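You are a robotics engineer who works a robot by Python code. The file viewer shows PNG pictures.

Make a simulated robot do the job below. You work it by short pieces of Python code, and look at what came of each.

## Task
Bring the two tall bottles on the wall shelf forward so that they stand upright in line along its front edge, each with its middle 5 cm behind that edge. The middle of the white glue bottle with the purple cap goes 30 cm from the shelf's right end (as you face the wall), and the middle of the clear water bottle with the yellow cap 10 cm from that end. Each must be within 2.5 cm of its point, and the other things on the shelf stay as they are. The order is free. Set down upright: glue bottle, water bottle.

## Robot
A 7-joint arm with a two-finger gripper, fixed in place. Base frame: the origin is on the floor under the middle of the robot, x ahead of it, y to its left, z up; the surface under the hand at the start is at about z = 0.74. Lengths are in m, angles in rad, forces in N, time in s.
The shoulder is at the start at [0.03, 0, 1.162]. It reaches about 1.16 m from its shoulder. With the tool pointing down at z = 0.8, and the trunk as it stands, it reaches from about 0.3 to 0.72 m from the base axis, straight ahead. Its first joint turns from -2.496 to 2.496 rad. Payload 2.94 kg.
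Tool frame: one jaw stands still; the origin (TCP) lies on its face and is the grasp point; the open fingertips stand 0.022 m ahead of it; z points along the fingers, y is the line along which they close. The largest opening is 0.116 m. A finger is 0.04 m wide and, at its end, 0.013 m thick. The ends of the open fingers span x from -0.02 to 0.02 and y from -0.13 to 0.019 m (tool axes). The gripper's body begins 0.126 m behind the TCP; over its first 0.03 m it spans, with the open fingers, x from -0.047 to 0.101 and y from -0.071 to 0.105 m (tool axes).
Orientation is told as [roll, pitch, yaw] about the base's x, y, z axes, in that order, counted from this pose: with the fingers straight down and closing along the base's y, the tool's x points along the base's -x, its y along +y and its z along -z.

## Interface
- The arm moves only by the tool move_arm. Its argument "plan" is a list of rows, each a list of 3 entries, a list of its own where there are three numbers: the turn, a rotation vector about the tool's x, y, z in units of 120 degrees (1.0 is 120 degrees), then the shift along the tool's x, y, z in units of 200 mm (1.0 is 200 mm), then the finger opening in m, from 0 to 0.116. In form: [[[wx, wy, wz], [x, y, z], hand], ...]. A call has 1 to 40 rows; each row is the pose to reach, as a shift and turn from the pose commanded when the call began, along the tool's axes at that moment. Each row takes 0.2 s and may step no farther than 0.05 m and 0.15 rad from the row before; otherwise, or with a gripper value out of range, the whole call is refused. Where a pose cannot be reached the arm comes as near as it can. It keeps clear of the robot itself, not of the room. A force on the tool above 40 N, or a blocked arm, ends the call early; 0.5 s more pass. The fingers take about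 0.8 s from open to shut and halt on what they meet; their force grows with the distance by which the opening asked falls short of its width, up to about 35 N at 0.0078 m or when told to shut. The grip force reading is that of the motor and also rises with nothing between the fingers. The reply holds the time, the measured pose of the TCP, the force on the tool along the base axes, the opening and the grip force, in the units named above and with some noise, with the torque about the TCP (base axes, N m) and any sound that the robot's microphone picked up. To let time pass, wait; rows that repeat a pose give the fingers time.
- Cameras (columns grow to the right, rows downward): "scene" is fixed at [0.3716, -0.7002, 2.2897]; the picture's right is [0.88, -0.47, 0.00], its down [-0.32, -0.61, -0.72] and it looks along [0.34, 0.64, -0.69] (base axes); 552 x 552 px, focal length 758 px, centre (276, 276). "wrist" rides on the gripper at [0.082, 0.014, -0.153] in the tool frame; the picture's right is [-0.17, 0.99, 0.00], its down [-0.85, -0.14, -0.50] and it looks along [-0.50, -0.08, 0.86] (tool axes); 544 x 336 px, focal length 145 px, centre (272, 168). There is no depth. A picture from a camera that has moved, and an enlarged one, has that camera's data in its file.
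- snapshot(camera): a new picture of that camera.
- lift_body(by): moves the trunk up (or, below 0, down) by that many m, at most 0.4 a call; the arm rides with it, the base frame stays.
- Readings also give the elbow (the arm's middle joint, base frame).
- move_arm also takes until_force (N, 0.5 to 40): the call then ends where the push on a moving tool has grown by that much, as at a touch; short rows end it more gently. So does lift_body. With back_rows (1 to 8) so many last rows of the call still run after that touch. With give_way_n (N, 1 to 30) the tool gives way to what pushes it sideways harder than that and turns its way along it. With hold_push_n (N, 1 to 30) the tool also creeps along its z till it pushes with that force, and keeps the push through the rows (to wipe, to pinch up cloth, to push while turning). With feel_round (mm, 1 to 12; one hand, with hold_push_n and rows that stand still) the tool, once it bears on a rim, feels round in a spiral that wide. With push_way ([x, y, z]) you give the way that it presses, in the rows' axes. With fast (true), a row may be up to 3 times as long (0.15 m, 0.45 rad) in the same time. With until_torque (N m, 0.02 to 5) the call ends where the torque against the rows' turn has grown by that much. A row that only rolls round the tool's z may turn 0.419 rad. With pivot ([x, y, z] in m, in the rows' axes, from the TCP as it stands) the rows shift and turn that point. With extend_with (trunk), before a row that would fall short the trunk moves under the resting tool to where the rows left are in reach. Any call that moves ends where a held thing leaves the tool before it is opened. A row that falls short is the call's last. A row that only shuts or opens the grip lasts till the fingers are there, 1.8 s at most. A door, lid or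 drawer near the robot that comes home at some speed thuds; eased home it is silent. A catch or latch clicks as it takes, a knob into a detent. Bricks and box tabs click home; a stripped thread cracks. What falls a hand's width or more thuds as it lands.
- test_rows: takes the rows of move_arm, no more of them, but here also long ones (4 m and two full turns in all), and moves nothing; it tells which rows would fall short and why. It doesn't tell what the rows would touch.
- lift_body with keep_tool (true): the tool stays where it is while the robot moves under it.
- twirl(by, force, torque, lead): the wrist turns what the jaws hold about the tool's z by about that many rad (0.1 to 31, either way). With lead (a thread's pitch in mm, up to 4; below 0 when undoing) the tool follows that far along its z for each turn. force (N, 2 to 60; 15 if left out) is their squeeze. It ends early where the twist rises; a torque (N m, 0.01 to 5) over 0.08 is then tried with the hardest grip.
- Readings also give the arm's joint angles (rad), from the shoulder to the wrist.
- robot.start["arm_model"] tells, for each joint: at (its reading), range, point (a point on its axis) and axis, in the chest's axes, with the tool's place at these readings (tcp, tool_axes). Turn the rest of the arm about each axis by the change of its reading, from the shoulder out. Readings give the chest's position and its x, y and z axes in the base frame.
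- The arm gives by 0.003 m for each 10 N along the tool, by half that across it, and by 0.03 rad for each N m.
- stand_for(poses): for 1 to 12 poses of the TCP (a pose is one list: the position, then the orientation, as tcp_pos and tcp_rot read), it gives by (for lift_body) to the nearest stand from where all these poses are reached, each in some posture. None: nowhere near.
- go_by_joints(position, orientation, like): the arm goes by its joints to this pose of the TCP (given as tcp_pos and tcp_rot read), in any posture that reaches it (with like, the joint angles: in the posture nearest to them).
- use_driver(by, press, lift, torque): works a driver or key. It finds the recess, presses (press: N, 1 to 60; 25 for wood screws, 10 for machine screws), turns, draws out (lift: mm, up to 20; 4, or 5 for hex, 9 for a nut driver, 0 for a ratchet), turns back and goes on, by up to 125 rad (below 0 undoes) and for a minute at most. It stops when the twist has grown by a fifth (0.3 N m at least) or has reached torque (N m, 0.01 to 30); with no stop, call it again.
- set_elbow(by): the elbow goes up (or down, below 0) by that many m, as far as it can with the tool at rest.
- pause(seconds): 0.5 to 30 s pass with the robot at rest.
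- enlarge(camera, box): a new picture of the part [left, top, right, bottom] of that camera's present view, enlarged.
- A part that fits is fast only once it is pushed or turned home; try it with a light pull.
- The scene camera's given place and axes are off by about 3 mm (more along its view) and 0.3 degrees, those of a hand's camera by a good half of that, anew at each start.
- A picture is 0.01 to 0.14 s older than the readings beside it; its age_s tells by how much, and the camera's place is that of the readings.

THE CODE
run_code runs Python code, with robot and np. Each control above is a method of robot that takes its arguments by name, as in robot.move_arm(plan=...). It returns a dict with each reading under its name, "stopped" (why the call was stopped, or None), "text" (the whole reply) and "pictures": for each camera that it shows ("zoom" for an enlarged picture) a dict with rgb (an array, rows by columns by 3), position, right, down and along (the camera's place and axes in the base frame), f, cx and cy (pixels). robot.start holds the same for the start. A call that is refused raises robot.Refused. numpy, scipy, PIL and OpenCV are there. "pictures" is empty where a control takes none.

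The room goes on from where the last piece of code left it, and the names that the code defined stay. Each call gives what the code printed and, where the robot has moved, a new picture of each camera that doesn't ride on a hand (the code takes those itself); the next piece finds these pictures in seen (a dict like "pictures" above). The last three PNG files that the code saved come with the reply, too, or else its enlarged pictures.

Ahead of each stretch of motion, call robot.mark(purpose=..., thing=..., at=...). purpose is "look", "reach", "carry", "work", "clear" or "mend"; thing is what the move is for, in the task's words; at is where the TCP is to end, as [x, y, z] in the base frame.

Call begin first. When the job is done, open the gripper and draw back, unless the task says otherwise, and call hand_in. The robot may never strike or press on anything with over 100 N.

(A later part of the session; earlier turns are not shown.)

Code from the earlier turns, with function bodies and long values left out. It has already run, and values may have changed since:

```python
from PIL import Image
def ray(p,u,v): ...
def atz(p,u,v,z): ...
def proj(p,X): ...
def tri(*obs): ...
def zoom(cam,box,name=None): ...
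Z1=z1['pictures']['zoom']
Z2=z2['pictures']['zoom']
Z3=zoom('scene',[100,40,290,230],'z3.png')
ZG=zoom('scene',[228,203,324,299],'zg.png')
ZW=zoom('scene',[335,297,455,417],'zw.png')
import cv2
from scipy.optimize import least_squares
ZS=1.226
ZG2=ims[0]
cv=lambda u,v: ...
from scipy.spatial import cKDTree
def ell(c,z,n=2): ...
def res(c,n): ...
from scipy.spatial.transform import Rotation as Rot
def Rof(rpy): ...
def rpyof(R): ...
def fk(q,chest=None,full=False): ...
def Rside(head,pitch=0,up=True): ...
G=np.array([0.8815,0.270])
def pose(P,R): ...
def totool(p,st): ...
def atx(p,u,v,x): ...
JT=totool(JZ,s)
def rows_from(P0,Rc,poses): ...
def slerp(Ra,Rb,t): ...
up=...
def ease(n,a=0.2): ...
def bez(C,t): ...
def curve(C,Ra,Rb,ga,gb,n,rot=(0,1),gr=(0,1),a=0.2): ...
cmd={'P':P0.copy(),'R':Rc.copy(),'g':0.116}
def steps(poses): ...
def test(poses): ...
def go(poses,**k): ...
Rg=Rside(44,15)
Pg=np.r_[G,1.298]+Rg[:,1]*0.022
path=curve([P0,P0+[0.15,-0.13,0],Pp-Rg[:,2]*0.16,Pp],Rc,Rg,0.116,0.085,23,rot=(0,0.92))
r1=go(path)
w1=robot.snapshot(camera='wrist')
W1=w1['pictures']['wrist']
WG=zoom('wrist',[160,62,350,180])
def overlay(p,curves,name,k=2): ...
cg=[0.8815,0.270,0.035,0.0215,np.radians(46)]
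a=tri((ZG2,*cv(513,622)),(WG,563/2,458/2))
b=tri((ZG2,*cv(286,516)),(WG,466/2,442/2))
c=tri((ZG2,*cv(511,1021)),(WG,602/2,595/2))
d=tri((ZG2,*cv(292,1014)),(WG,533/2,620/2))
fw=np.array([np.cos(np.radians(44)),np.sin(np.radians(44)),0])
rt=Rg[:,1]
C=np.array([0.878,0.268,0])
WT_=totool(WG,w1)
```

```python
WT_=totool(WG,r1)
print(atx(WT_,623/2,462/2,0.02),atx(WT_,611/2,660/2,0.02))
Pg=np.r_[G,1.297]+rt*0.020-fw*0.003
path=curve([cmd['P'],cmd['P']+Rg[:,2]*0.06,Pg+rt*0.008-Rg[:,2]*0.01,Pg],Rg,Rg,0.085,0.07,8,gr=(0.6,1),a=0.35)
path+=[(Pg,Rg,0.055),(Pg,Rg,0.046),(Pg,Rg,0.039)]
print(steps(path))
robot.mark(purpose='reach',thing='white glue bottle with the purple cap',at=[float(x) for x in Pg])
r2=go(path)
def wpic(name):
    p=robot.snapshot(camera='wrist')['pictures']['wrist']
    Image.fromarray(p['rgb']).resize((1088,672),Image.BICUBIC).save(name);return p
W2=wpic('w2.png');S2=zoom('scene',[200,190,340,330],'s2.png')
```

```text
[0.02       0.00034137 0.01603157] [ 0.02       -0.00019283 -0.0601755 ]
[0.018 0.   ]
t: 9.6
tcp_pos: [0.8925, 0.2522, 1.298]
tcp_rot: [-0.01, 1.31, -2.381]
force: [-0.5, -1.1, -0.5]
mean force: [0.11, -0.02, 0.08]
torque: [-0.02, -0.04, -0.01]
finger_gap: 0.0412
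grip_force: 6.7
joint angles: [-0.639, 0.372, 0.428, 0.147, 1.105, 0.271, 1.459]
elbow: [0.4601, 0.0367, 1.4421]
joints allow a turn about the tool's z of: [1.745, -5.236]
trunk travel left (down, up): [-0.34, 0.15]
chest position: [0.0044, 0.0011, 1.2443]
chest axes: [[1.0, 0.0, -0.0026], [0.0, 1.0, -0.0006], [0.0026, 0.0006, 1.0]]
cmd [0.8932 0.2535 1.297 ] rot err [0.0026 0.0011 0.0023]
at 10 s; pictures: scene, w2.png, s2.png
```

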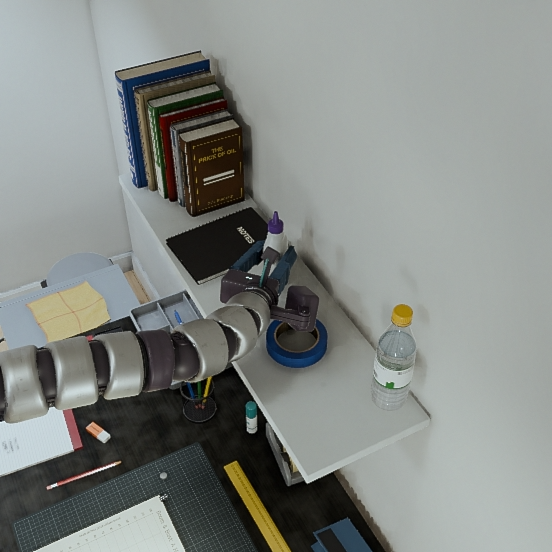

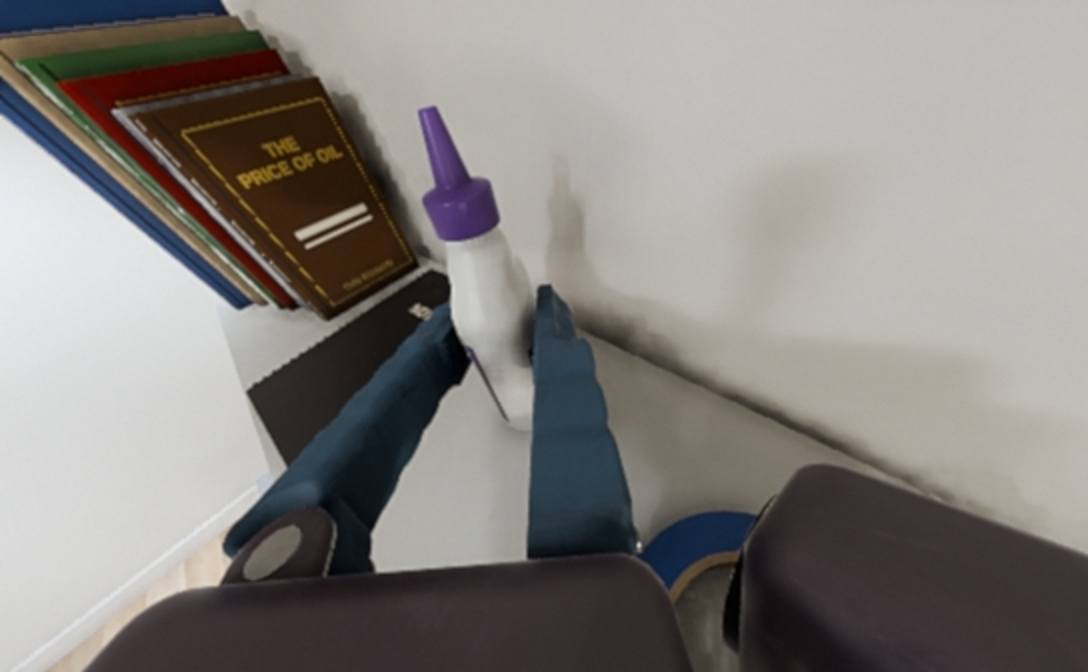

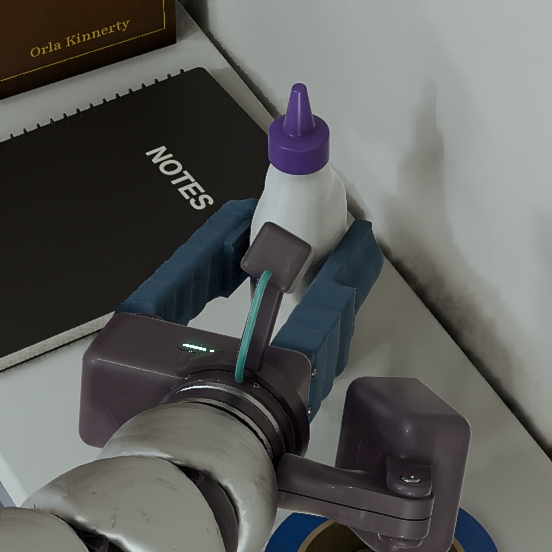

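```python
tip0=atz(ZG,273,50,1.402);tip1=atz(S2,299.5,86.5,1.402);print(tip0,tip1)
Pt=Pg+np.r_[np.array([0.766,0.153])-tip1[:2],0]*0.996
print(Pt)
ez=np.array([0,0,1.])
path=[(Pg,Rg,0.0345)]+curve([Pg,Pg+ez*0.055,Pt+ez*0.06,Pt+ez*0.007],Rg,Rg,0.0345,0.0345,14,a=0.3)
print(steps(path),test(path))
robot.mark(purpose='carry',thing='white glue bottle with the purple cap',at=[float(x) for x in Pt])
r3=go(path)
W3=wpic('w3.png');S3=zoom('scene',[180,240,340,400],'s3.png')
```

```text
[0.88127738 0.27009312 1.402     ] [0.8817099  0.26904061 1.402     ]
[0.77798809 0.13795278 1.297     ]
[0.018 0.   ] every row is in reach
t: 13.5
tcp_pos: [0.7765, 0.1376, 1.3065]
tcp_rot: [-0.007, 1.311, -2.378]
force: [-0.3, 0.3, -2.9]
torque: [-0.04, -0.02, -0.06]
finger_gap: 0.0406
grip_force: 26.6
joint angles: [-0.38, 0.209, 0.555, 0.34, 0.887, 0.204, 1.025]
elbow: [0.372, -0.1146, 1.4962]
joints allow a turn about the tool's z of: [2.094, -4.189]
trunk travel left (down, up): [-0.34, 0.15]
chest position: [0.0028, -0.0, 1.2543]
chest axes: [[1.0, 0.0004, -0.002], [-0.0004, 1.0, 0.0004], [0.002, -0.0004, 1.0]]
cmd [0.778 0.138 1.304] rot err [ 0.0027 -0.0002  0.0024]
at 14 s; pictures: scene, w3.png, s3.png
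```

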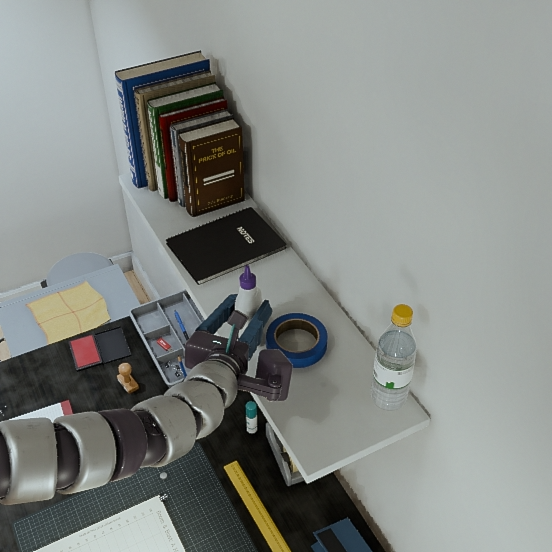

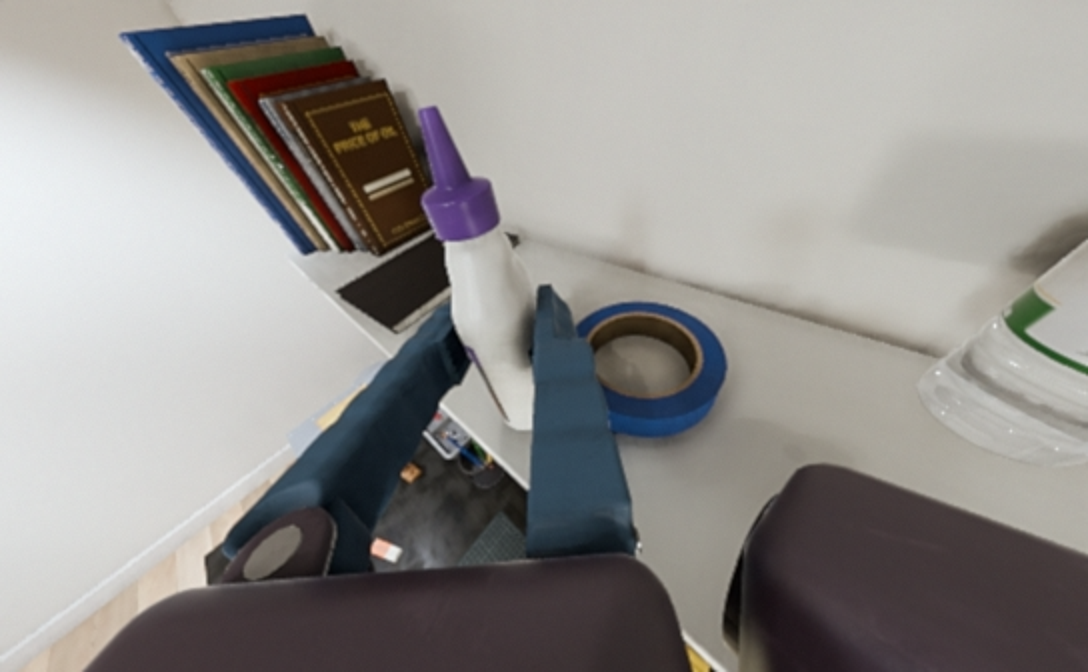

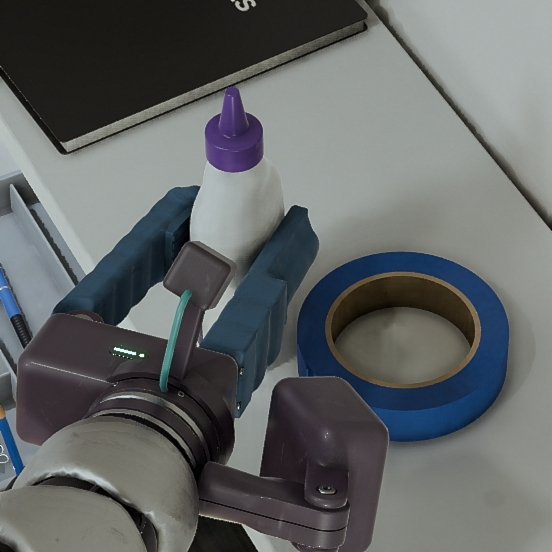

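```python
print('tip',atz(S3,232.5,90,1.402+0.0085))
Pc=cmd['P'].copy()
path=[(Pc-ez*d,Rg,0.0345) for d in (0.003,0.0055,0.0075,0.009,0.0105,0.012)]
r4=go(path,until_force=3.0)
W4=wpic('w4.png')
```

```text
tip [0.76623041 0.15367307 1.4105    ]
t: 15.2
tcp_pos: [0.7776, 0.1353, 1.2967]
tcp_rot: [0.001, 1.303, -2.374]
force: [0.6, 0.2, -1.8]
torque: [-0.03, -0.02, -0.01]
finger_gap: 0.0406
grip_force: 26.5
joint angles: [-0.349, 0.218, 0.536, 0.349, 0.96, 0.208, 0.963]
elbow: [0.3733, -0.1146, 1.4932]
joints allow a turn about the tool's z of: [2.269, -4.014]
trunk travel left (down, up): [-0.352, 0.138]
chest position: [0.0024, -0.0009, 1.258]
chest axes: [[1.0, 0.0, -0.0021], [0.0, 1.0, 0.0002], [0.0021, -0.0002, 1.0]]
stopped in row 6: the force on the tool changed by as much as was asked; the commanded pose now lies on the row's line, as far along as the tool got
cmd [0.7776 0.1353 1.2967] rot err [0. 0. 0.]
at 15 s; pictures: scene, w4.png
```

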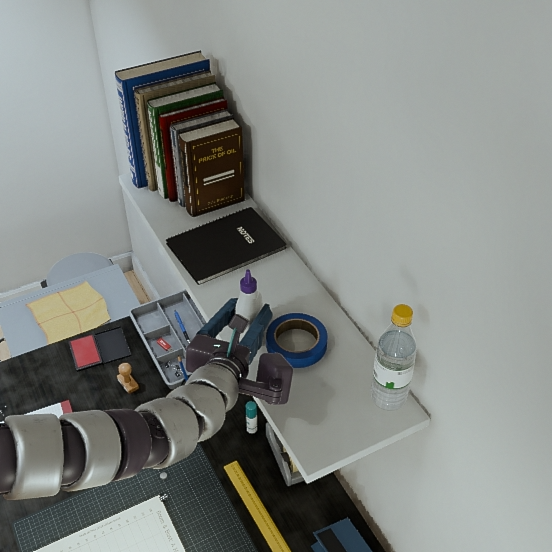

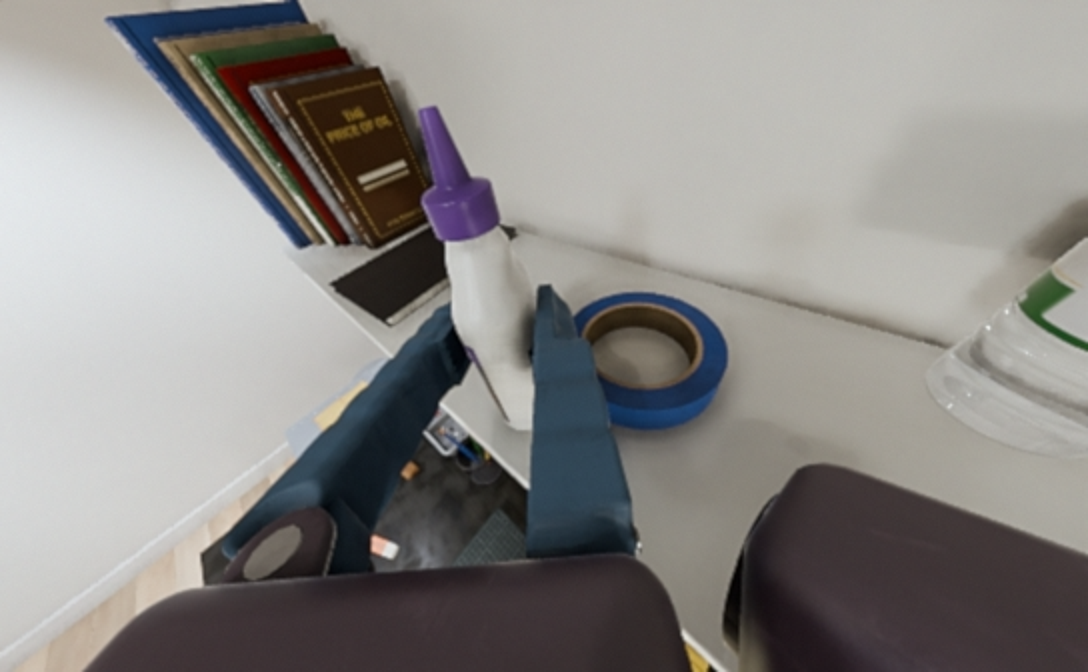

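```python
cmd.update(P=np.r_[Pc[:2],1.2967],R=Rg)
for nm,u,v in [('pad tip',205,567),('pad back',153,635),('finger tip',185,537)]: print('gap86',nm,atx(WT_,u/2,v/2,0.015).round(4))
for nm,u,v in [('pad tip',372,157),('pad back',358,212),('finger tip',358,139)]: print('gap116',nm,atx(JT,u/2,v/2,0.015).round(4))
S2T=totool(S2,r2);print('gap41',atx(S2T,248,199,0.018),atx(S2T,364,221,0.018))
S4=zoom('scene',[200,255,292,347],'s4.png')
WW=zoom('wrist',[400,110,544,240],'ww.png')
P=np.array([atz(W4,u/2,v/2,1.233)[:2] for u,v in [(927,372),(933,397),(960,425),(1000,445),(1045,456),(1080,456)]])
print(P.round(4),least_squares(lambda c:np.linalg.norm(P-c[:2],axis=1)-0.0316,[0.92,-0.08]).x)
print('wall',[atz(W4,u/2,v/2,1.23).round(4) for u,v in [(940,346),(760,296)]],'front',[atz(W4,u/2,v/2,1.23).round(4) for u,v in [(525,484),(445,405)]])
```

```text
gap86 pad tip [ 0.015  -0.0932  0.0065]
gap86 pad back [ 0.015  -0.0898 -0.0221]
gap86 finger tip [ 0.015  -0.1081  0.0269]
gap116 pad tip [ 0.015  -0.1284  0.0012]
gap116 pad back [ 0.015  -0.1101 -0.0313]
gap116 finger tip [ 0.015  -0.1445  0.0173]
gap41 [ 0.018      -0.05095673  0.01334368] [0.018      0.00828316 0.01677064]
[[ 0.9213 -0.0491]
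 [ 0.9014 -0.0524]
 [ 0.8871 -0.0629]
 [ 0.8834 -0.0765]
 [ 0.8871 -0.0906]
 [ 0.8955 -0.1014]] [ 0.91577801 -0.0791176 ]
wall [array([ 0.9547, -0.0553,  1.23  ]), array([0.9555, 0.0509, 1.23  ])] front [array([0.7128, 0.1082, 1.23  ]), array([0.7143, 0.1987, 1.23  ])]
at 15 s; pictures: s4.png, ww.png
```

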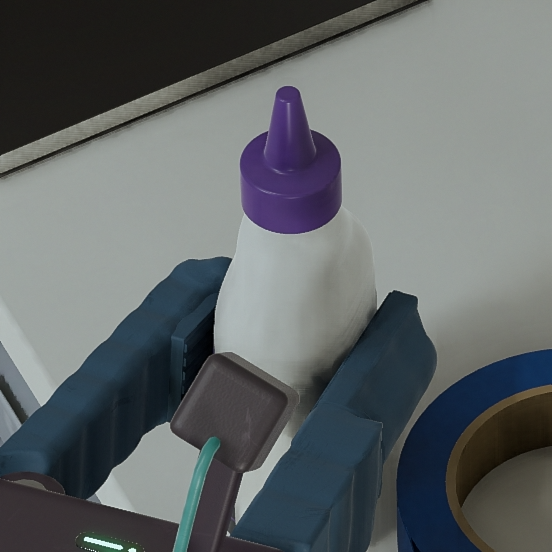

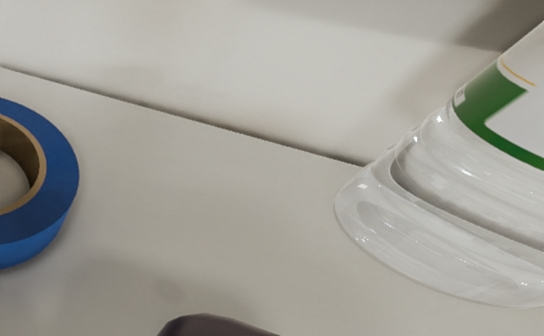

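```python
print('glue tip',atz(S4,288,91,1.402))
dv=np.array([0.92-0.3716,-0.077+0.7002]);dv/=np.linalg.norm(dv)
for z in np.arange(1.29,1.40,0.01): print(round(z,2),proj(ZW,np.r_[np.array([0.9207,-0.077])-dv*0.0317,z]).round(0),end='; ')
Wb=np.array([0.916,-0.079])
Rw=Rside(4,12);Pw=np.r_[Wb,1.33]+Rw[:,1]*0.033;Pwt=np.r_[[0.764,-0.052],1.33]+Rw[:,1]*0.032
Pc=cmd['P'].copy()
rel=[(Pc,Rg,0.048),(Pc+rt*0.002,Rg,0.062)]
A=Pc+rt*0.008-Rg[:,2]*0.055
back=[(Pc+rt*0.006-Rg[:,2]*0.005,Rg,0.07),(Pc+rt*0.008-Rg[:,2]*0.017,Rg,0.07),(Pc+rt*0.008-Rg[:,2]*0.035,Rg,0.07),(A,Rg,0.07)]
Pwp=Pw+Rw[:,1]*0.014-Rw[:,2]*0.11
mv=curve([A,A-Rg[:,2]*0.10,Pwp-np.array([0.17,0.0,0])+ez*0.005,Pwp],Rg,Rw,0.07,0.098,15,rot=(0.12,0.85),gr=(0.3,0.9),a=0.01)
mv=mv[:-1]+[(0.35*mv[-2][0]+0.65*Pwp,Rw,0.098),mv[-1]]
print()
gc=Pc-rt*0.022
E=ell([gc[0],gc[1],0.036,0.0225,np.radians(44)],0,2.4)[::20,:2]
for p,r,g in back+mv:
    H=np.array([[0,y,z] for y in(0,.02,-g,-g-.025) for z in np.linspace(-.12,.024,10)]+[[0,y,-.126] for y in np.linspace(-.071,.105,8)])
    X=(p+H@r.T)[:,:2]
    print(p.round(3),round(g,3),'glue',cKDTree(E).query(X)[0].min().round(3),'water',(np.linalg.norm(X-Wb,axis=1).min()-.032).round(3))
rest=[(Pw,Rw,.1),(Pw+up/2,Rw,.1),(Pwt+up/2,Rw,.1),(Pwt,Rw,.1),(Pwt-Rw[:,2]*0.12,Rw,.1)]
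print(steps(rel+back+mv),test(rel+back+mv+rest))
```

```text
glue tip [0.76647181 0.15231801 1.402     ]
1.29 [253. 413.]; 1.3 [256. 396.]; 1.31 [259. 378.]; 1.32 [261. 360.]; 1.33 [265. 342.]; 1.34 [268. 324.]; 1.35 [271. 306.]; 1.36 [274. 287.]; 1.37 [277. 269.]; 1.38 [280. 250.]; 1.39 [283. 230.]; 
[0.779 0.13  1.298] 0.07 glue 0.006 water 0.128
[0.772 0.121 1.301] 0.07 glue 0.008 water 0.132
[0.759 0.109 1.306] 0.07 glue 0.008 water 0.142
[0.745 0.095 1.311] 0.07 glue 0.013 water 0.154
[0.731 0.08  1.316] 0.07 glue 0.027 water 0.168
[0.719 0.062 1.321] 0.07 glue 0.045 water 0.183
[0.708 0.044 1.326] 0.07 glue 0.056 water 0.183
[0.7   0.024 1.331] 0.07 glue 0.068 water 0.179
[0.693 0.003 1.335] 0.072 glue 0.08 water 0.176
[ 0.689 -0.018  1.339] 0.075 glue 0.088 water 0.172
[ 0.689 -0.039  1.343] 0.078 glue 0.096 water 0.168
[ 0.691 -0.061  1.346] 0.081 glue 0.103 water 0.164
[ 0.699 -0.081  1.349] 0.084 glue 0.109 water 0.157
[ 0.711 -0.099  1.351] 0.087 glue 0.114 water 0.148
[ 0.728 -0.113  1.353] 0.09 glue 0.119 water 0.136
[ 0.747 -0.123  1.353] 0.093 glue 0.125 water 0.119
[ 0.768 -0.129  1.354] 0.096 glue 0.131 water 0.101
[ 0.79  -0.132  1.353] 0.098 glue 0.134 water 0.083
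[ 0.804 -0.133  1.353] 0.098 glue 0.136 water 0.071
[ 0.812 -0.133  1.353] 0.098 glue 0.136 water 0.064
[0.022 0.064] every row is in reach
at 15 s; pictures: scene
```

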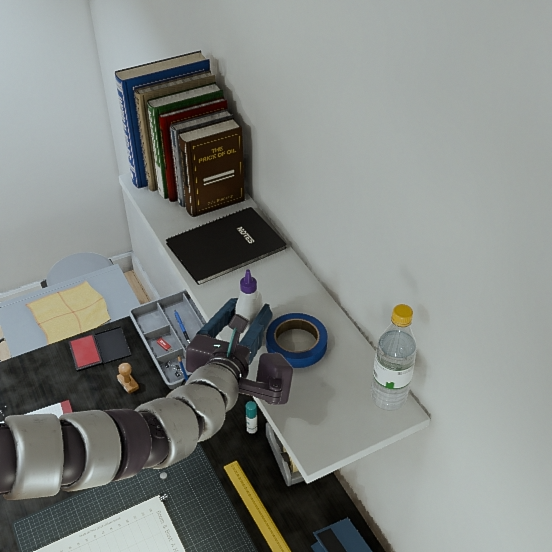

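```python
Pw[2]=1.318;Pwt[2]=1.318
Pwp=Pw+Rw[:,1]*0.014-Rw[:,2]*0.11
A=Pc+rt*0.008-Rg[:,2]*0.062
back=[(Pc+rt*0.006-Rg[:,2]*0.004,Rg,0.07),(Pc+rt*0.008-Rg[:,2]*0.016,Rg,0.07),(Pc+rt*0.008-Rg[:,2]*0.034,Rg,0.07),(Pc+rt*0.008-Rg[:,2]*0.05,Rg,0.07),(A,Rg,0.07)]
mv=curve([A,A-Rg[:,2]*0.05+rt*0.025,Pwp-np.array([0.13,0.0,0])+ez*0.005,Pwp],Rg,Rw,0.07,0.098,14,rot=(0.08,0.88),gr=(0.3,0.9),a=0.2)
rest=[(Pw,Rw,.1),(Pw+up/2,Rw,.1),(Pwt+up/2,Rw,.1),(Pwt,Rw,.1),(Pwt-Rw[:,2]*0.12,Rw,.1)]
tx=test(rel+back+mv+rest);print(steps(rel+back+mv),tx)
assert tx.startswith('every')
robot.mark(purpose='clear',thing='white glue bottle with the purple cap',at=[float(x) for x in A])
r5=go(rel+back)
assert not r5['stopped']
W5=wpic('w5.png')
robot.mark(purpose='reach',thing='clear water bottle with the yellow cap',at=[float(x) for x in Pw])
r6=go(mv)
W6=wpic('w6.png');WZ6=zoom('wrist',[150,40,380,200],'wz6.png')
```

```text
[0.023 0.073] every row is in reach
t: 17.8
tcp_pos: [0.7383, 0.0887, 1.3136]
tcp_rot: [-0.01, 1.304, -2.382]
force: [0.4, 1.1, -0.5]
torque: [0.0, -0.02, -0.05]
finger_gap: 0.0694
grip_force: 0.1
joint angles: [-0.176, 0.187, 0.532, 0.391, 0.86, 0.206, 0.972]
elbow: [0.3392, -0.1671, 1.5104]
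joints allow a turn about the tool's z of: [2.269, -4.014]
trunk travel left (down, up): [-0.352, 0.138]
chest position: [0.0021, -0.0013, 1.258]
chest axes: [[1.0, -0.0001, -0.0018], [0.0001, 1.0, 0.0005], [0.0018, -0.0005, 1.0]]
cmd [0.7405 0.0906 1.3127] rot err [-0.0016  0.0054  0.0013]
t: 21.2
tcp_pos: [0.813, -0.1358, 1.342]
tcp_rot: [-0.003, 1.36, -3.072]
force: [0.9, -0.2, 0.1]
torque: [0.03, 0.0, -0.02]
finger_gap: 0.0977
grip_force: 0.1
joint angles: [-0.03, 0.183, 0.461, 0.419, 2.311, 0.134, -0.124]
elbow: [0.3256, -0.1794, 1.5258]
joints allow a turn about the tool's z of: [3.316, -4.014]
trunk travel left (down, up): [-0.352, 0.138]
chest position: [0.0018, -0.0008, 1.2579]
chest axes: [[1.0, 0.0, -0.0018], [0.0, 1.0, 0.0007], [0.0018, -0.0007, 1.0]]
cmd [ 0.8119 -0.1334  1.3409] rot err [0.0005 0.0014 0.0027]
at 21 s; pictures: scene, w5.png, w6.png, wz6.png
```

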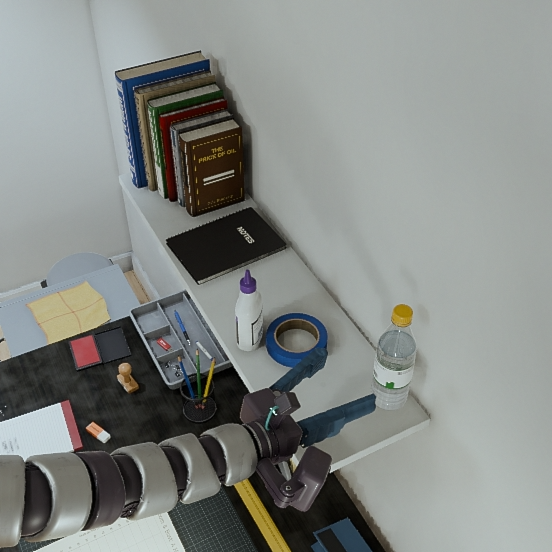

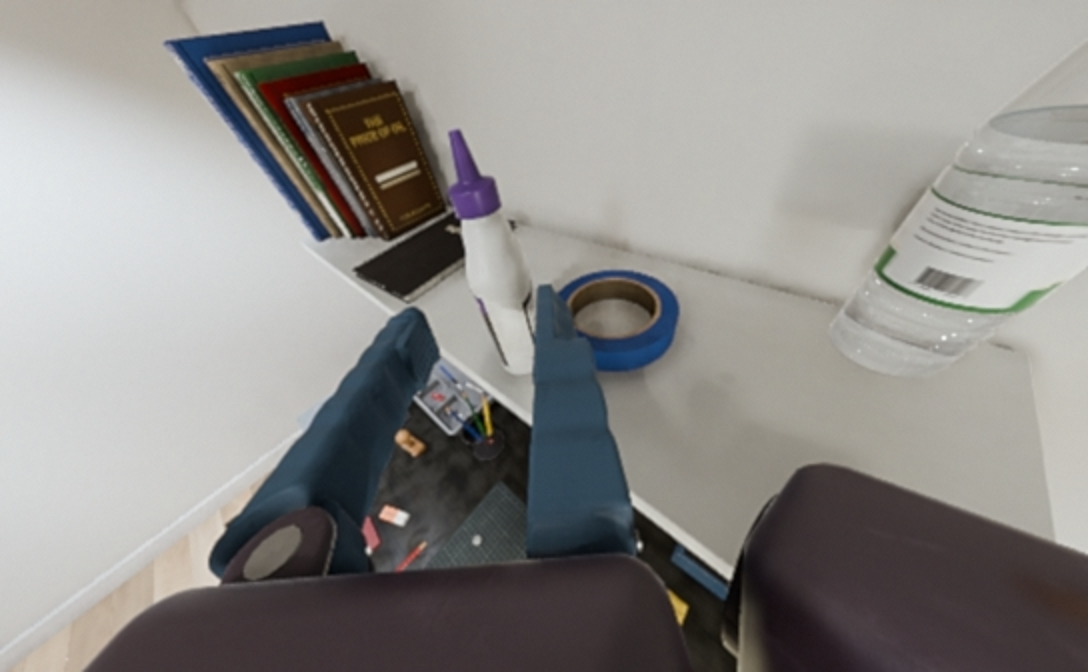

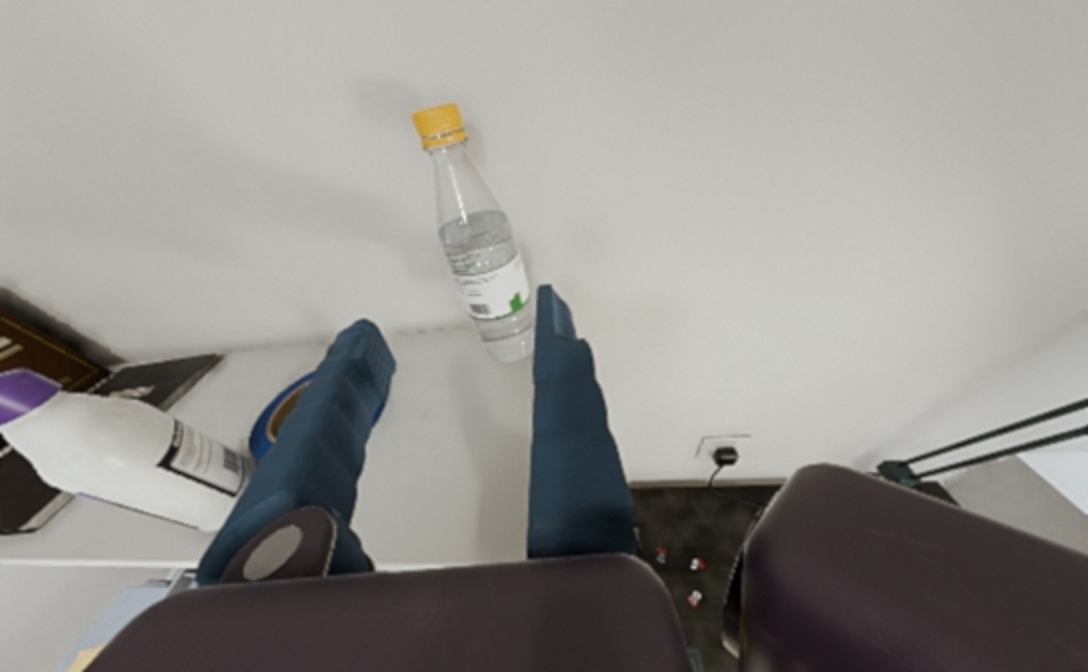

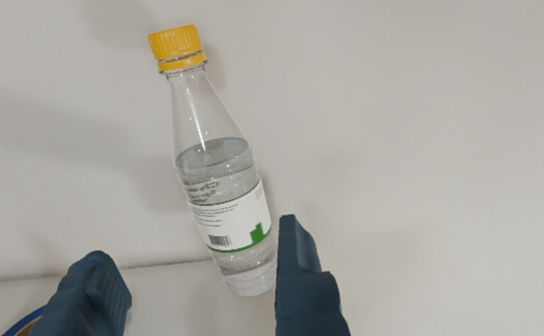

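```python
def tang(p,u,v,c):
    o,d=ray(p,u,v);n=np.array([-d[1],d[0]]);n/=np.linalg.norm(n);return abs((c[:2]-o[:2])@n)-c[2]
obs=[(WZ6,187,202),(WZ6,203,238),(WZ6,260.5,179),(WZ6,270,220),(W5,930/2,190/2),(W5,874/2,266/2),(W5,1060/2,285/2),(W5,1020/2,312/2)]
r=least_squares(lambda c:[tang(*o,c) for o in obs],[0.916,-0.079,0.032]);print(r.x.round(4),r.fun.round(4))
print('cap',tri((ZW,312,63),(WZ6,171.5,30)))
print('BR corner',tri((Z1,447,336),(W5,1027/2,351/2)),atz(W5,1027/2,351/2,1.23),atz(W5,1053/2,530/2,1.23))
print('wall',atz(WZ6,170,265,1.23),atz(WZ6,20,279,1.23),'front',atz(W6,450/2,564/2,1.23),atz(W6,100/2,559/2,1.23))
Wfit=r.x
```

```text
[ 0.9118 -0.0777  0.0317] [ 0.0005  0.0002  0.0005  0.0003 -0.0002 -0.0005  0.     -0.0008]
cap (array([ 0.91763519, -0.0780648 ,  1.4449371 ]), [0.002349263919750901, 0.002349263919751])
BR corner (array([ 0.95661047, -0.14936212,  1.22906442]), [0.0016175650955520576, 0.0016175650955520733]) [ 0.95768728 -0.14859618  1.23      ] [ 0.82239562 -0.14887321  1.23      ]
wall [0.95084773 0.03278047 1.23      ] [0.9534955 0.2470457 1.23     ] front [ 0.71423395 -0.05949836  1.23      ] [0.71417296 0.23165715 1.23      ]
at 21 s; pictures: none, as the robot has not moved
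```

```python
Wb=np.array([0.914,-0.078])
Pw=np.r_[Wb,1.318]+Rw[:,1]*0.033-np.array([0.0015,0,0])
path=curve([cmd['P'],cmd['P']+Rw[:,2]*0.06,Pw+Rw[:,1]*0.010-Rw[:,2]*0.01,Pw],Rw,Rw,0.098,0.088,8,gr=(0.6,1),a=0.35)
path+=[(Pw,Rw,0.074),(Pw,Rw,0.065),(Pw,Rw,0.0545)]
print(steps(path))
robot.mark(purpose='reach',thing='clear water bottle with the yellow cap',at=[float(x) for x in Pw])
r7=go(path)
W7=wpic('w7.png');S7=zoom('scene',[320,290,470,440],'s7.png')
```

```text
[0.018 0.   ]
t: 25.1
tcp_pos: [0.9139, -0.1108, 1.3186]
tcp_rot: [-0.006, 1.359, -3.074]
force: [-0.4, 1.8, 0.0]
mean force: [0.07, 0.5, 0.36]
torque: [0.01, 0.0, -0.01]
finger_gap: 0.0592
grip_force: 19.6
joint angles: [-0.133, 0.293, 0.33, 0.3, 2.124, 0.133, 0.459]
elbow: [0.4219, -0.1112, 1.4995]
joints allow a turn about the tool's z of: [2.443, -4.189]
trunk travel left (down, up): [-0.352, 0.138]
chest position: [0.003, -0.0005, 1.2585]
chest axes: [[1.0, 0.0001, -0.0023], [-0.0001, 1.0, 0.0003], [0.0023, -0.0003, 1.0]]
cmd [ 0.9148 -0.1109  1.318 ] rot err [0.0011 0.0024 0.0036]
at 25 s; pictures: scene, w7.png, s7.png
```

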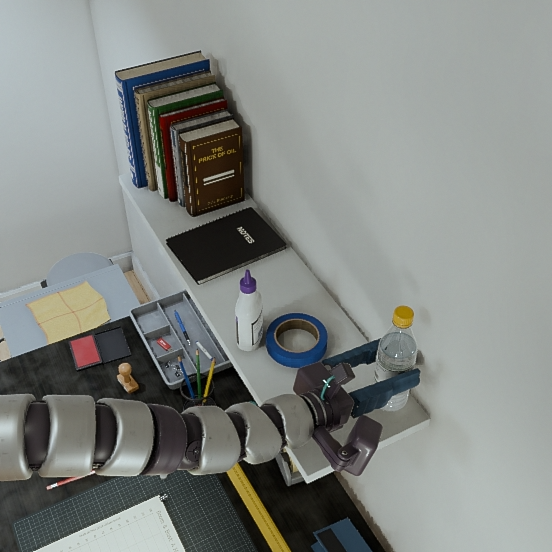

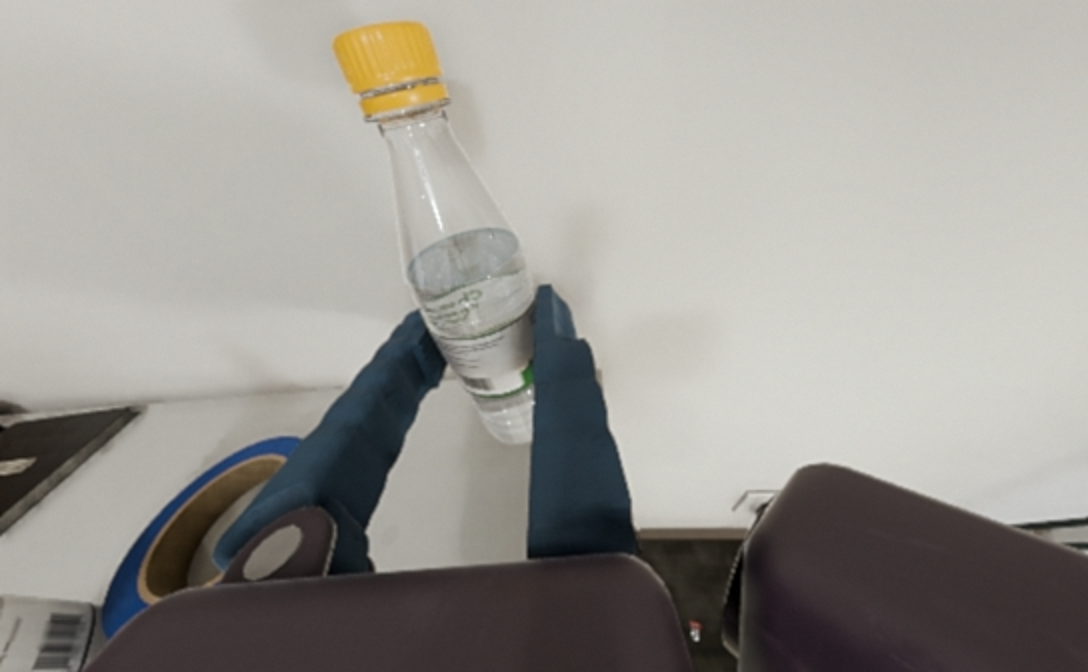

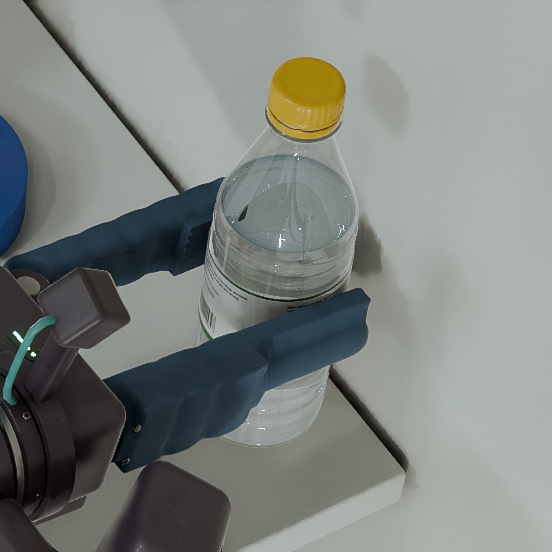

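```python
c0=atz(ZW,312,63,1.44);c1=atz(S7,308,81,1.44);print(c0,c1)
P=np.array([atz(S7,u,v,ZS)[:2] for u,v in [(226,438),(258,446),(290,440),(312,422)]])
b1=least_squares(lambda c:np.linalg.norm(P-c[:2],axis=1)-0.0317,[0.92,-0.08]).x;print(b1)
mid=b1*0.58+c1[:2]*0.42
Pwt=Pw+np.r_[np.array([0.769,-0.0496])-mid,0]*0.997
tilt=np.cross(np.r_[c1[:2]-b1,0.214]/0.214,ez);print('tilt',np.degrees(tilt),Pwt)
Rw2=Rot.from_rotvec(tilt*0.8).as_matrix()@Rw
g=0.0513
path=[(Pw,Rw,g)]+curve([Pw,Pw+ez*0.035-np.array([0.008,0,0]),Pwt+ez*0.04,Pwt+ez*0.007],Rw,Rw2,g,g,14,a=0.3)
tx=test(path);print(steps(path),tx);assert tx.startswith('every') and np.linalg.norm(tilt)<0.04
robot.mark(purpose='carry',thing='clear water bottle with the yellow cap',at=[float(x) for x in Pwt])
r8=go(path)
W8=wpic('w8.png');S8=zoom('scene',[240,320,400,480],'s8.png')
```

```text
[ 0.92082431 -0.07720456  1.44      ] [ 0.92040865 -0.08012742  1.44      ]
[ 0.92035721 -0.07839128]
tilt [-0.46483039 -0.0137715   0.        ] [ 0.76387729 -0.08148771  1.318     ]
[0.016 0.001] every row is in reach
t: 28.5
tcp_pos: [0.759, -0.0874, 1.3356]
tcp_rot: [0.039, 1.397, -3.039]
force: [-5.1, -4.8, 19.5]
torque: [0.07, -0.68, -0.15]
finger_gap: 0.0584
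grip_force: 33.0
joint angles: [0.072, 0.154, 0.435, 0.522, 2.641, 0.222, -0.499]
elbow: [0.2975, -0.1712, 1.5279]
joints allow a turn about the tool's z of: [3.84, -3.665]
trunk travel left (down, up): [-0.352, 0.138]
chest position: [0.0004, -0.0027, 1.2599]
chest axes: [[1.0, -0.0004, 0.0005], [0.0004, 1.0, 0.0013], [-0.0005, -0.0013, 1.0]]
cmd [ 0.7639 -0.0815  1.325 ] rot err [ 0.0022 -0.036  -0.0054]
at 29 s; pictures: scene, w8.png, s8.png
```

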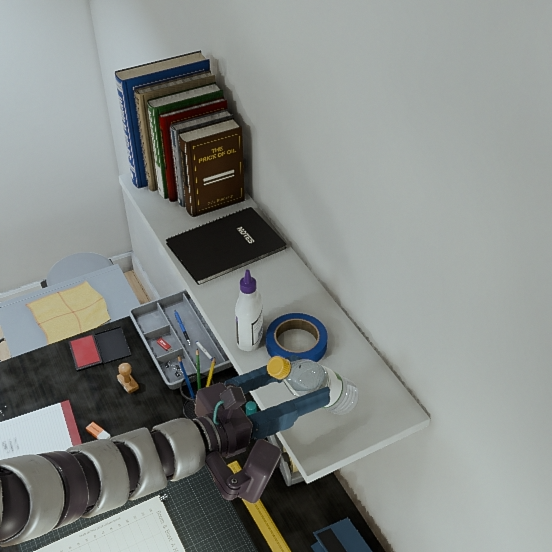

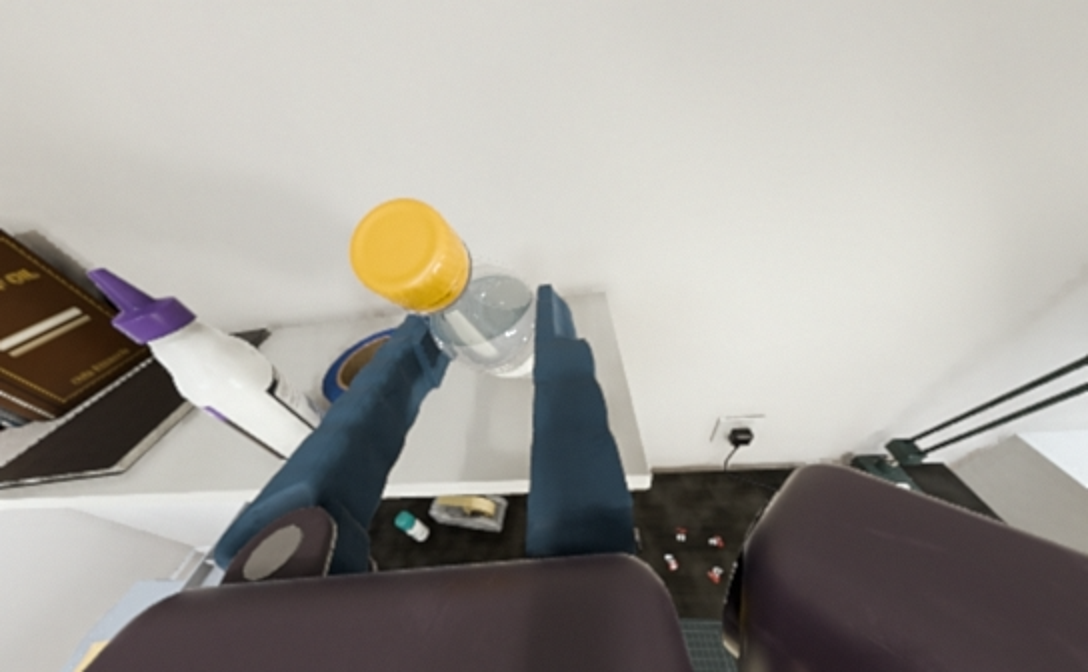

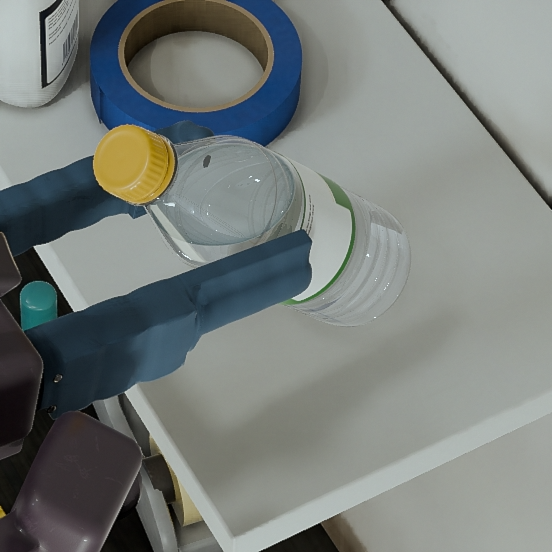

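```python
WZ8=zoom('wrist',[150,90,320,205]);Image.fromarray(WZ8['rgb']).resize((1088,672),Image.BICUBIC).save('wz8.png')
S8b=zoom('scene',[258,335,366,443]);Image.fromarray(np.clip(S8b['rgb']*1.3,0,255).astype(np.uint8)).resize((1104,1104),Image.BICUBIC).save('s8b.png')
cap8=tri((S8,122,157),(W8,397/2,245/2));print(cap8)
cap7=tri((S7,308,81),(W7,381/2,35/2));print(cap7)
for c,r in((cap7[0],r7),(cap8[0],r8)): print(Rof(r['tcp_rot']).T@(c-np.array(r['tcp_pos'])))
for p,_,_ in path: print((p-Pw).round(4))
```

```text
(array([ 0.70550322, -0.05990632,  1.41405691]), [0.0026478148654962954, 0.002647814865496396])
(array([ 0.91552406, -0.08250467,  1.4469373 ]), [0.002427718995027356, 0.002427718995027471])
[ 0.12621196 -0.02826168 -0.02335692]
[ 0.06855972 -0.03033844 -0.06443942]
[0. 0. 0.]
[-0.0015  0.0001  0.0039]
[-0.0065  0.0009  0.0099]
[-0.0161  0.0026  0.0161]
[-0.0302  0.0052  0.0215]
[-0.045   0.0081  0.0252]
[-0.0601  0.0111  0.0275]
[-0.0753  0.0141  0.0288]
[-0.0905  0.0171  0.0292]
[-0.1058  0.0202  0.0285]
[-0.1209  0.0233  0.0265]
[-0.1353  0.0262  0.0226]
[-0.1453  0.0283  0.0172]
[-0.1501  0.0293  0.0111]
[-0.1509  0.0294  0.007 ]
at 29 s; pictures: wz8.png, s8b.png
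```

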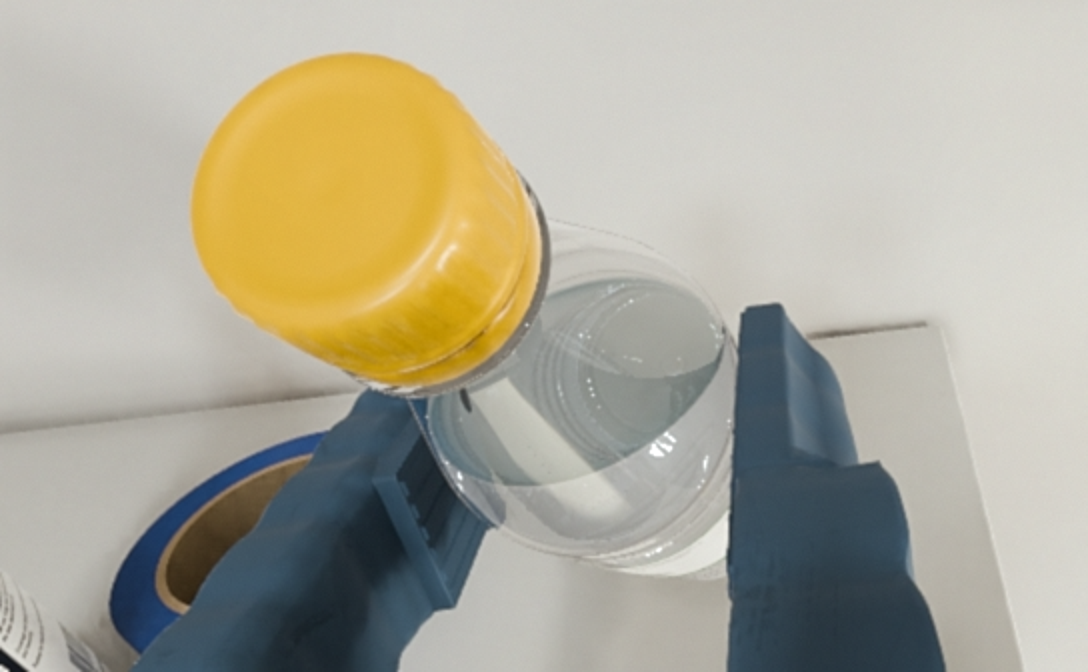

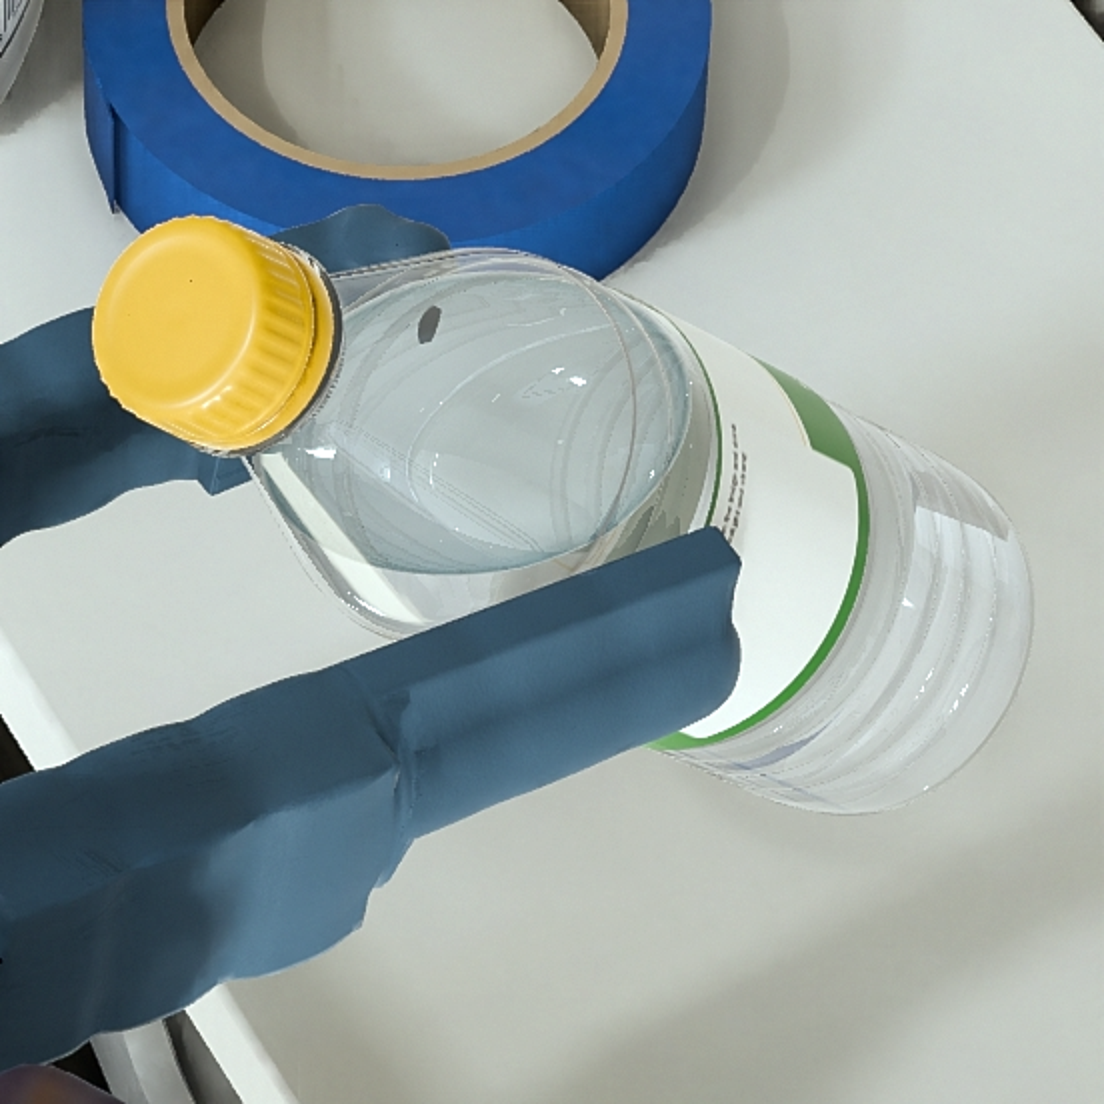

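```python
def linedist(p,u,v,B,ax):
    o,d=ray(p,u,v);n=np.cross(d,ax);n/=np.linalg.norm(n)
    t=np.linalg.lstsq(np.stack([d,-ax],1),B-o,rcond=None)[0]
    return abs((B-o)@n),t[1]
B7=np.array([0.9150,-0.0795,1.23]);ax7=cap7[0]-B7;ax7/=np.linalg.norm(ax7)
print('profile W7')
for u,v in [(383,135),(391,165),(396,215),(400,260),(407,285),(420,313),(436,345),(470,396),(485,425),(447,118),(470,160),(500,208),(520,245),(530,280)]:
    print((u,v),np.round(linedist(W7,u/2,v/2,B7,ax7),4))
print('profile ZW')
for u,v in [(345,135),(360,175),(374,215),(377,240),(372,280),(366,310),(355,370),(343,415),(334,460),(235,145),(205,190),(192,225),(187,265),(180,305),(175,360),(168,400),(164,445)]:
    print((u,v),np.round(linedist(ZW,u,v,np.array([0.9207,-0.077,1.226]),ez),4))
capp=tri((S8b,168/2,308/2),(WZ8,322/2,185/2));print(capp)
oc,dc=ray(S8b,168/2,308/2);capS=oc+dc*((capp[0]-oc)@dc)
rim=[(1020,540),(1034,620),(1020,690),(985,745),(930,793),(860,815)]
side=[(700,328),(760,360),(830,403),(900,441),(970,480),(660,750),(720,773),(790,803)]
def axis(a,b): v=np.array([np.tan(a),np.tan(b),1]);return v/np.linalg.norm(v)
def res(x):
    ax=axis(x[0],x[1]);Cp=capS+dc*x[2];B=Cp-ax*0.214;r=[]
    for u,v in rim:
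        o,d=ray(S8b,u/2,v/2);X=o+d*((B-o)@ax)/(d@ax);r.append(np.linalg.norm(X-B)-0.0317)
    r+=[linedist(S8b,u/2,v/2,B,ax)[0]-0.0315 for u,v in side]
    return np.r_[r,x[2]*0.2]*1000
r=least_squares(res,[-0.5,0,0]);ax8=axis(*r.x[:2]);B8=capS+dc*r.x[2]-ax8*0.214
dn=-(ez-ax8*(ax8@ez));dn/=np.linalg.norm(dn)
print(np.degrees(r.x[:2]),r.x[2],r.fun.round(1),'cap',capS,'base',B8,'low',B8+dn*0.03)
```

```text
profile W7
(383, 135) [0.0142 0.1932]
(391, 165) [0.0159 0.1838]
(396, 215) [0.0224 0.1668]
(400, 260) [0.0294 0.1493]
(407, 285) [0.0319 0.1374]
(420, 313) [0.0328 0.1212]
(436, 345) [0.0336 0.099 ]
(470, 396) [0.0306 0.0476]
(485, 425) [0.031  0.0107]
(447, 118) [0.0102 0.194 ]
(470, 160) [0.0143 0.1792]
(500, 208) [0.0216 0.1584]
(520, 245) [0.027  0.1394]
(530, 280) [0.0283 0.1188]
profile ZW
(345, 135) [0.0152 0.1823]
(360, 175) [0.0226 0.1642]
(374, 215) [0.0298 0.1457]
(377, 240) [0.0325 0.1334]
(372, 280) [0.0334 0.1121]
(366, 310) [0.0334 0.0955]
(355, 370) [0.0337 0.0615]
(343, 415) [0.0326 0.0347]
(334, 460) [0.0326 0.0074]
(235, 145) [0.021  0.1681]
(205, 190) [0.029  0.1431]
(192, 225) [0.0318 0.1239]
(187, 265) [0.0316 0.102 ]
(180, 305) [0.0321 0.0795]
(175, 360) [0.0311 0.048 ]
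(168, 400) [0.0316 0.0241]
(164, 445) [ 0.0307 -0.0031]
(array([ 0.70419264, -0.05982114,  1.41522285]), [0.0023674006591398104, 0.002367400659139936])
[-38.77176867  -2.36258149] 0.0010569765214592682 [ 0.1  0.3  0.4 -0.2 -0.3 -0.4  0.8  0.6 -0.5 -0.8 -1.4 -0.1 -0.4 -0.3
  0.2] cap [ 0.7050584  -0.06174539  1.41414941] base [ 0.83931102 -0.05427003  1.24657503] low [ 0.81596449 -0.05546927  1.22777339]
at 29 s; pictures: none, as the robot has not moved
```

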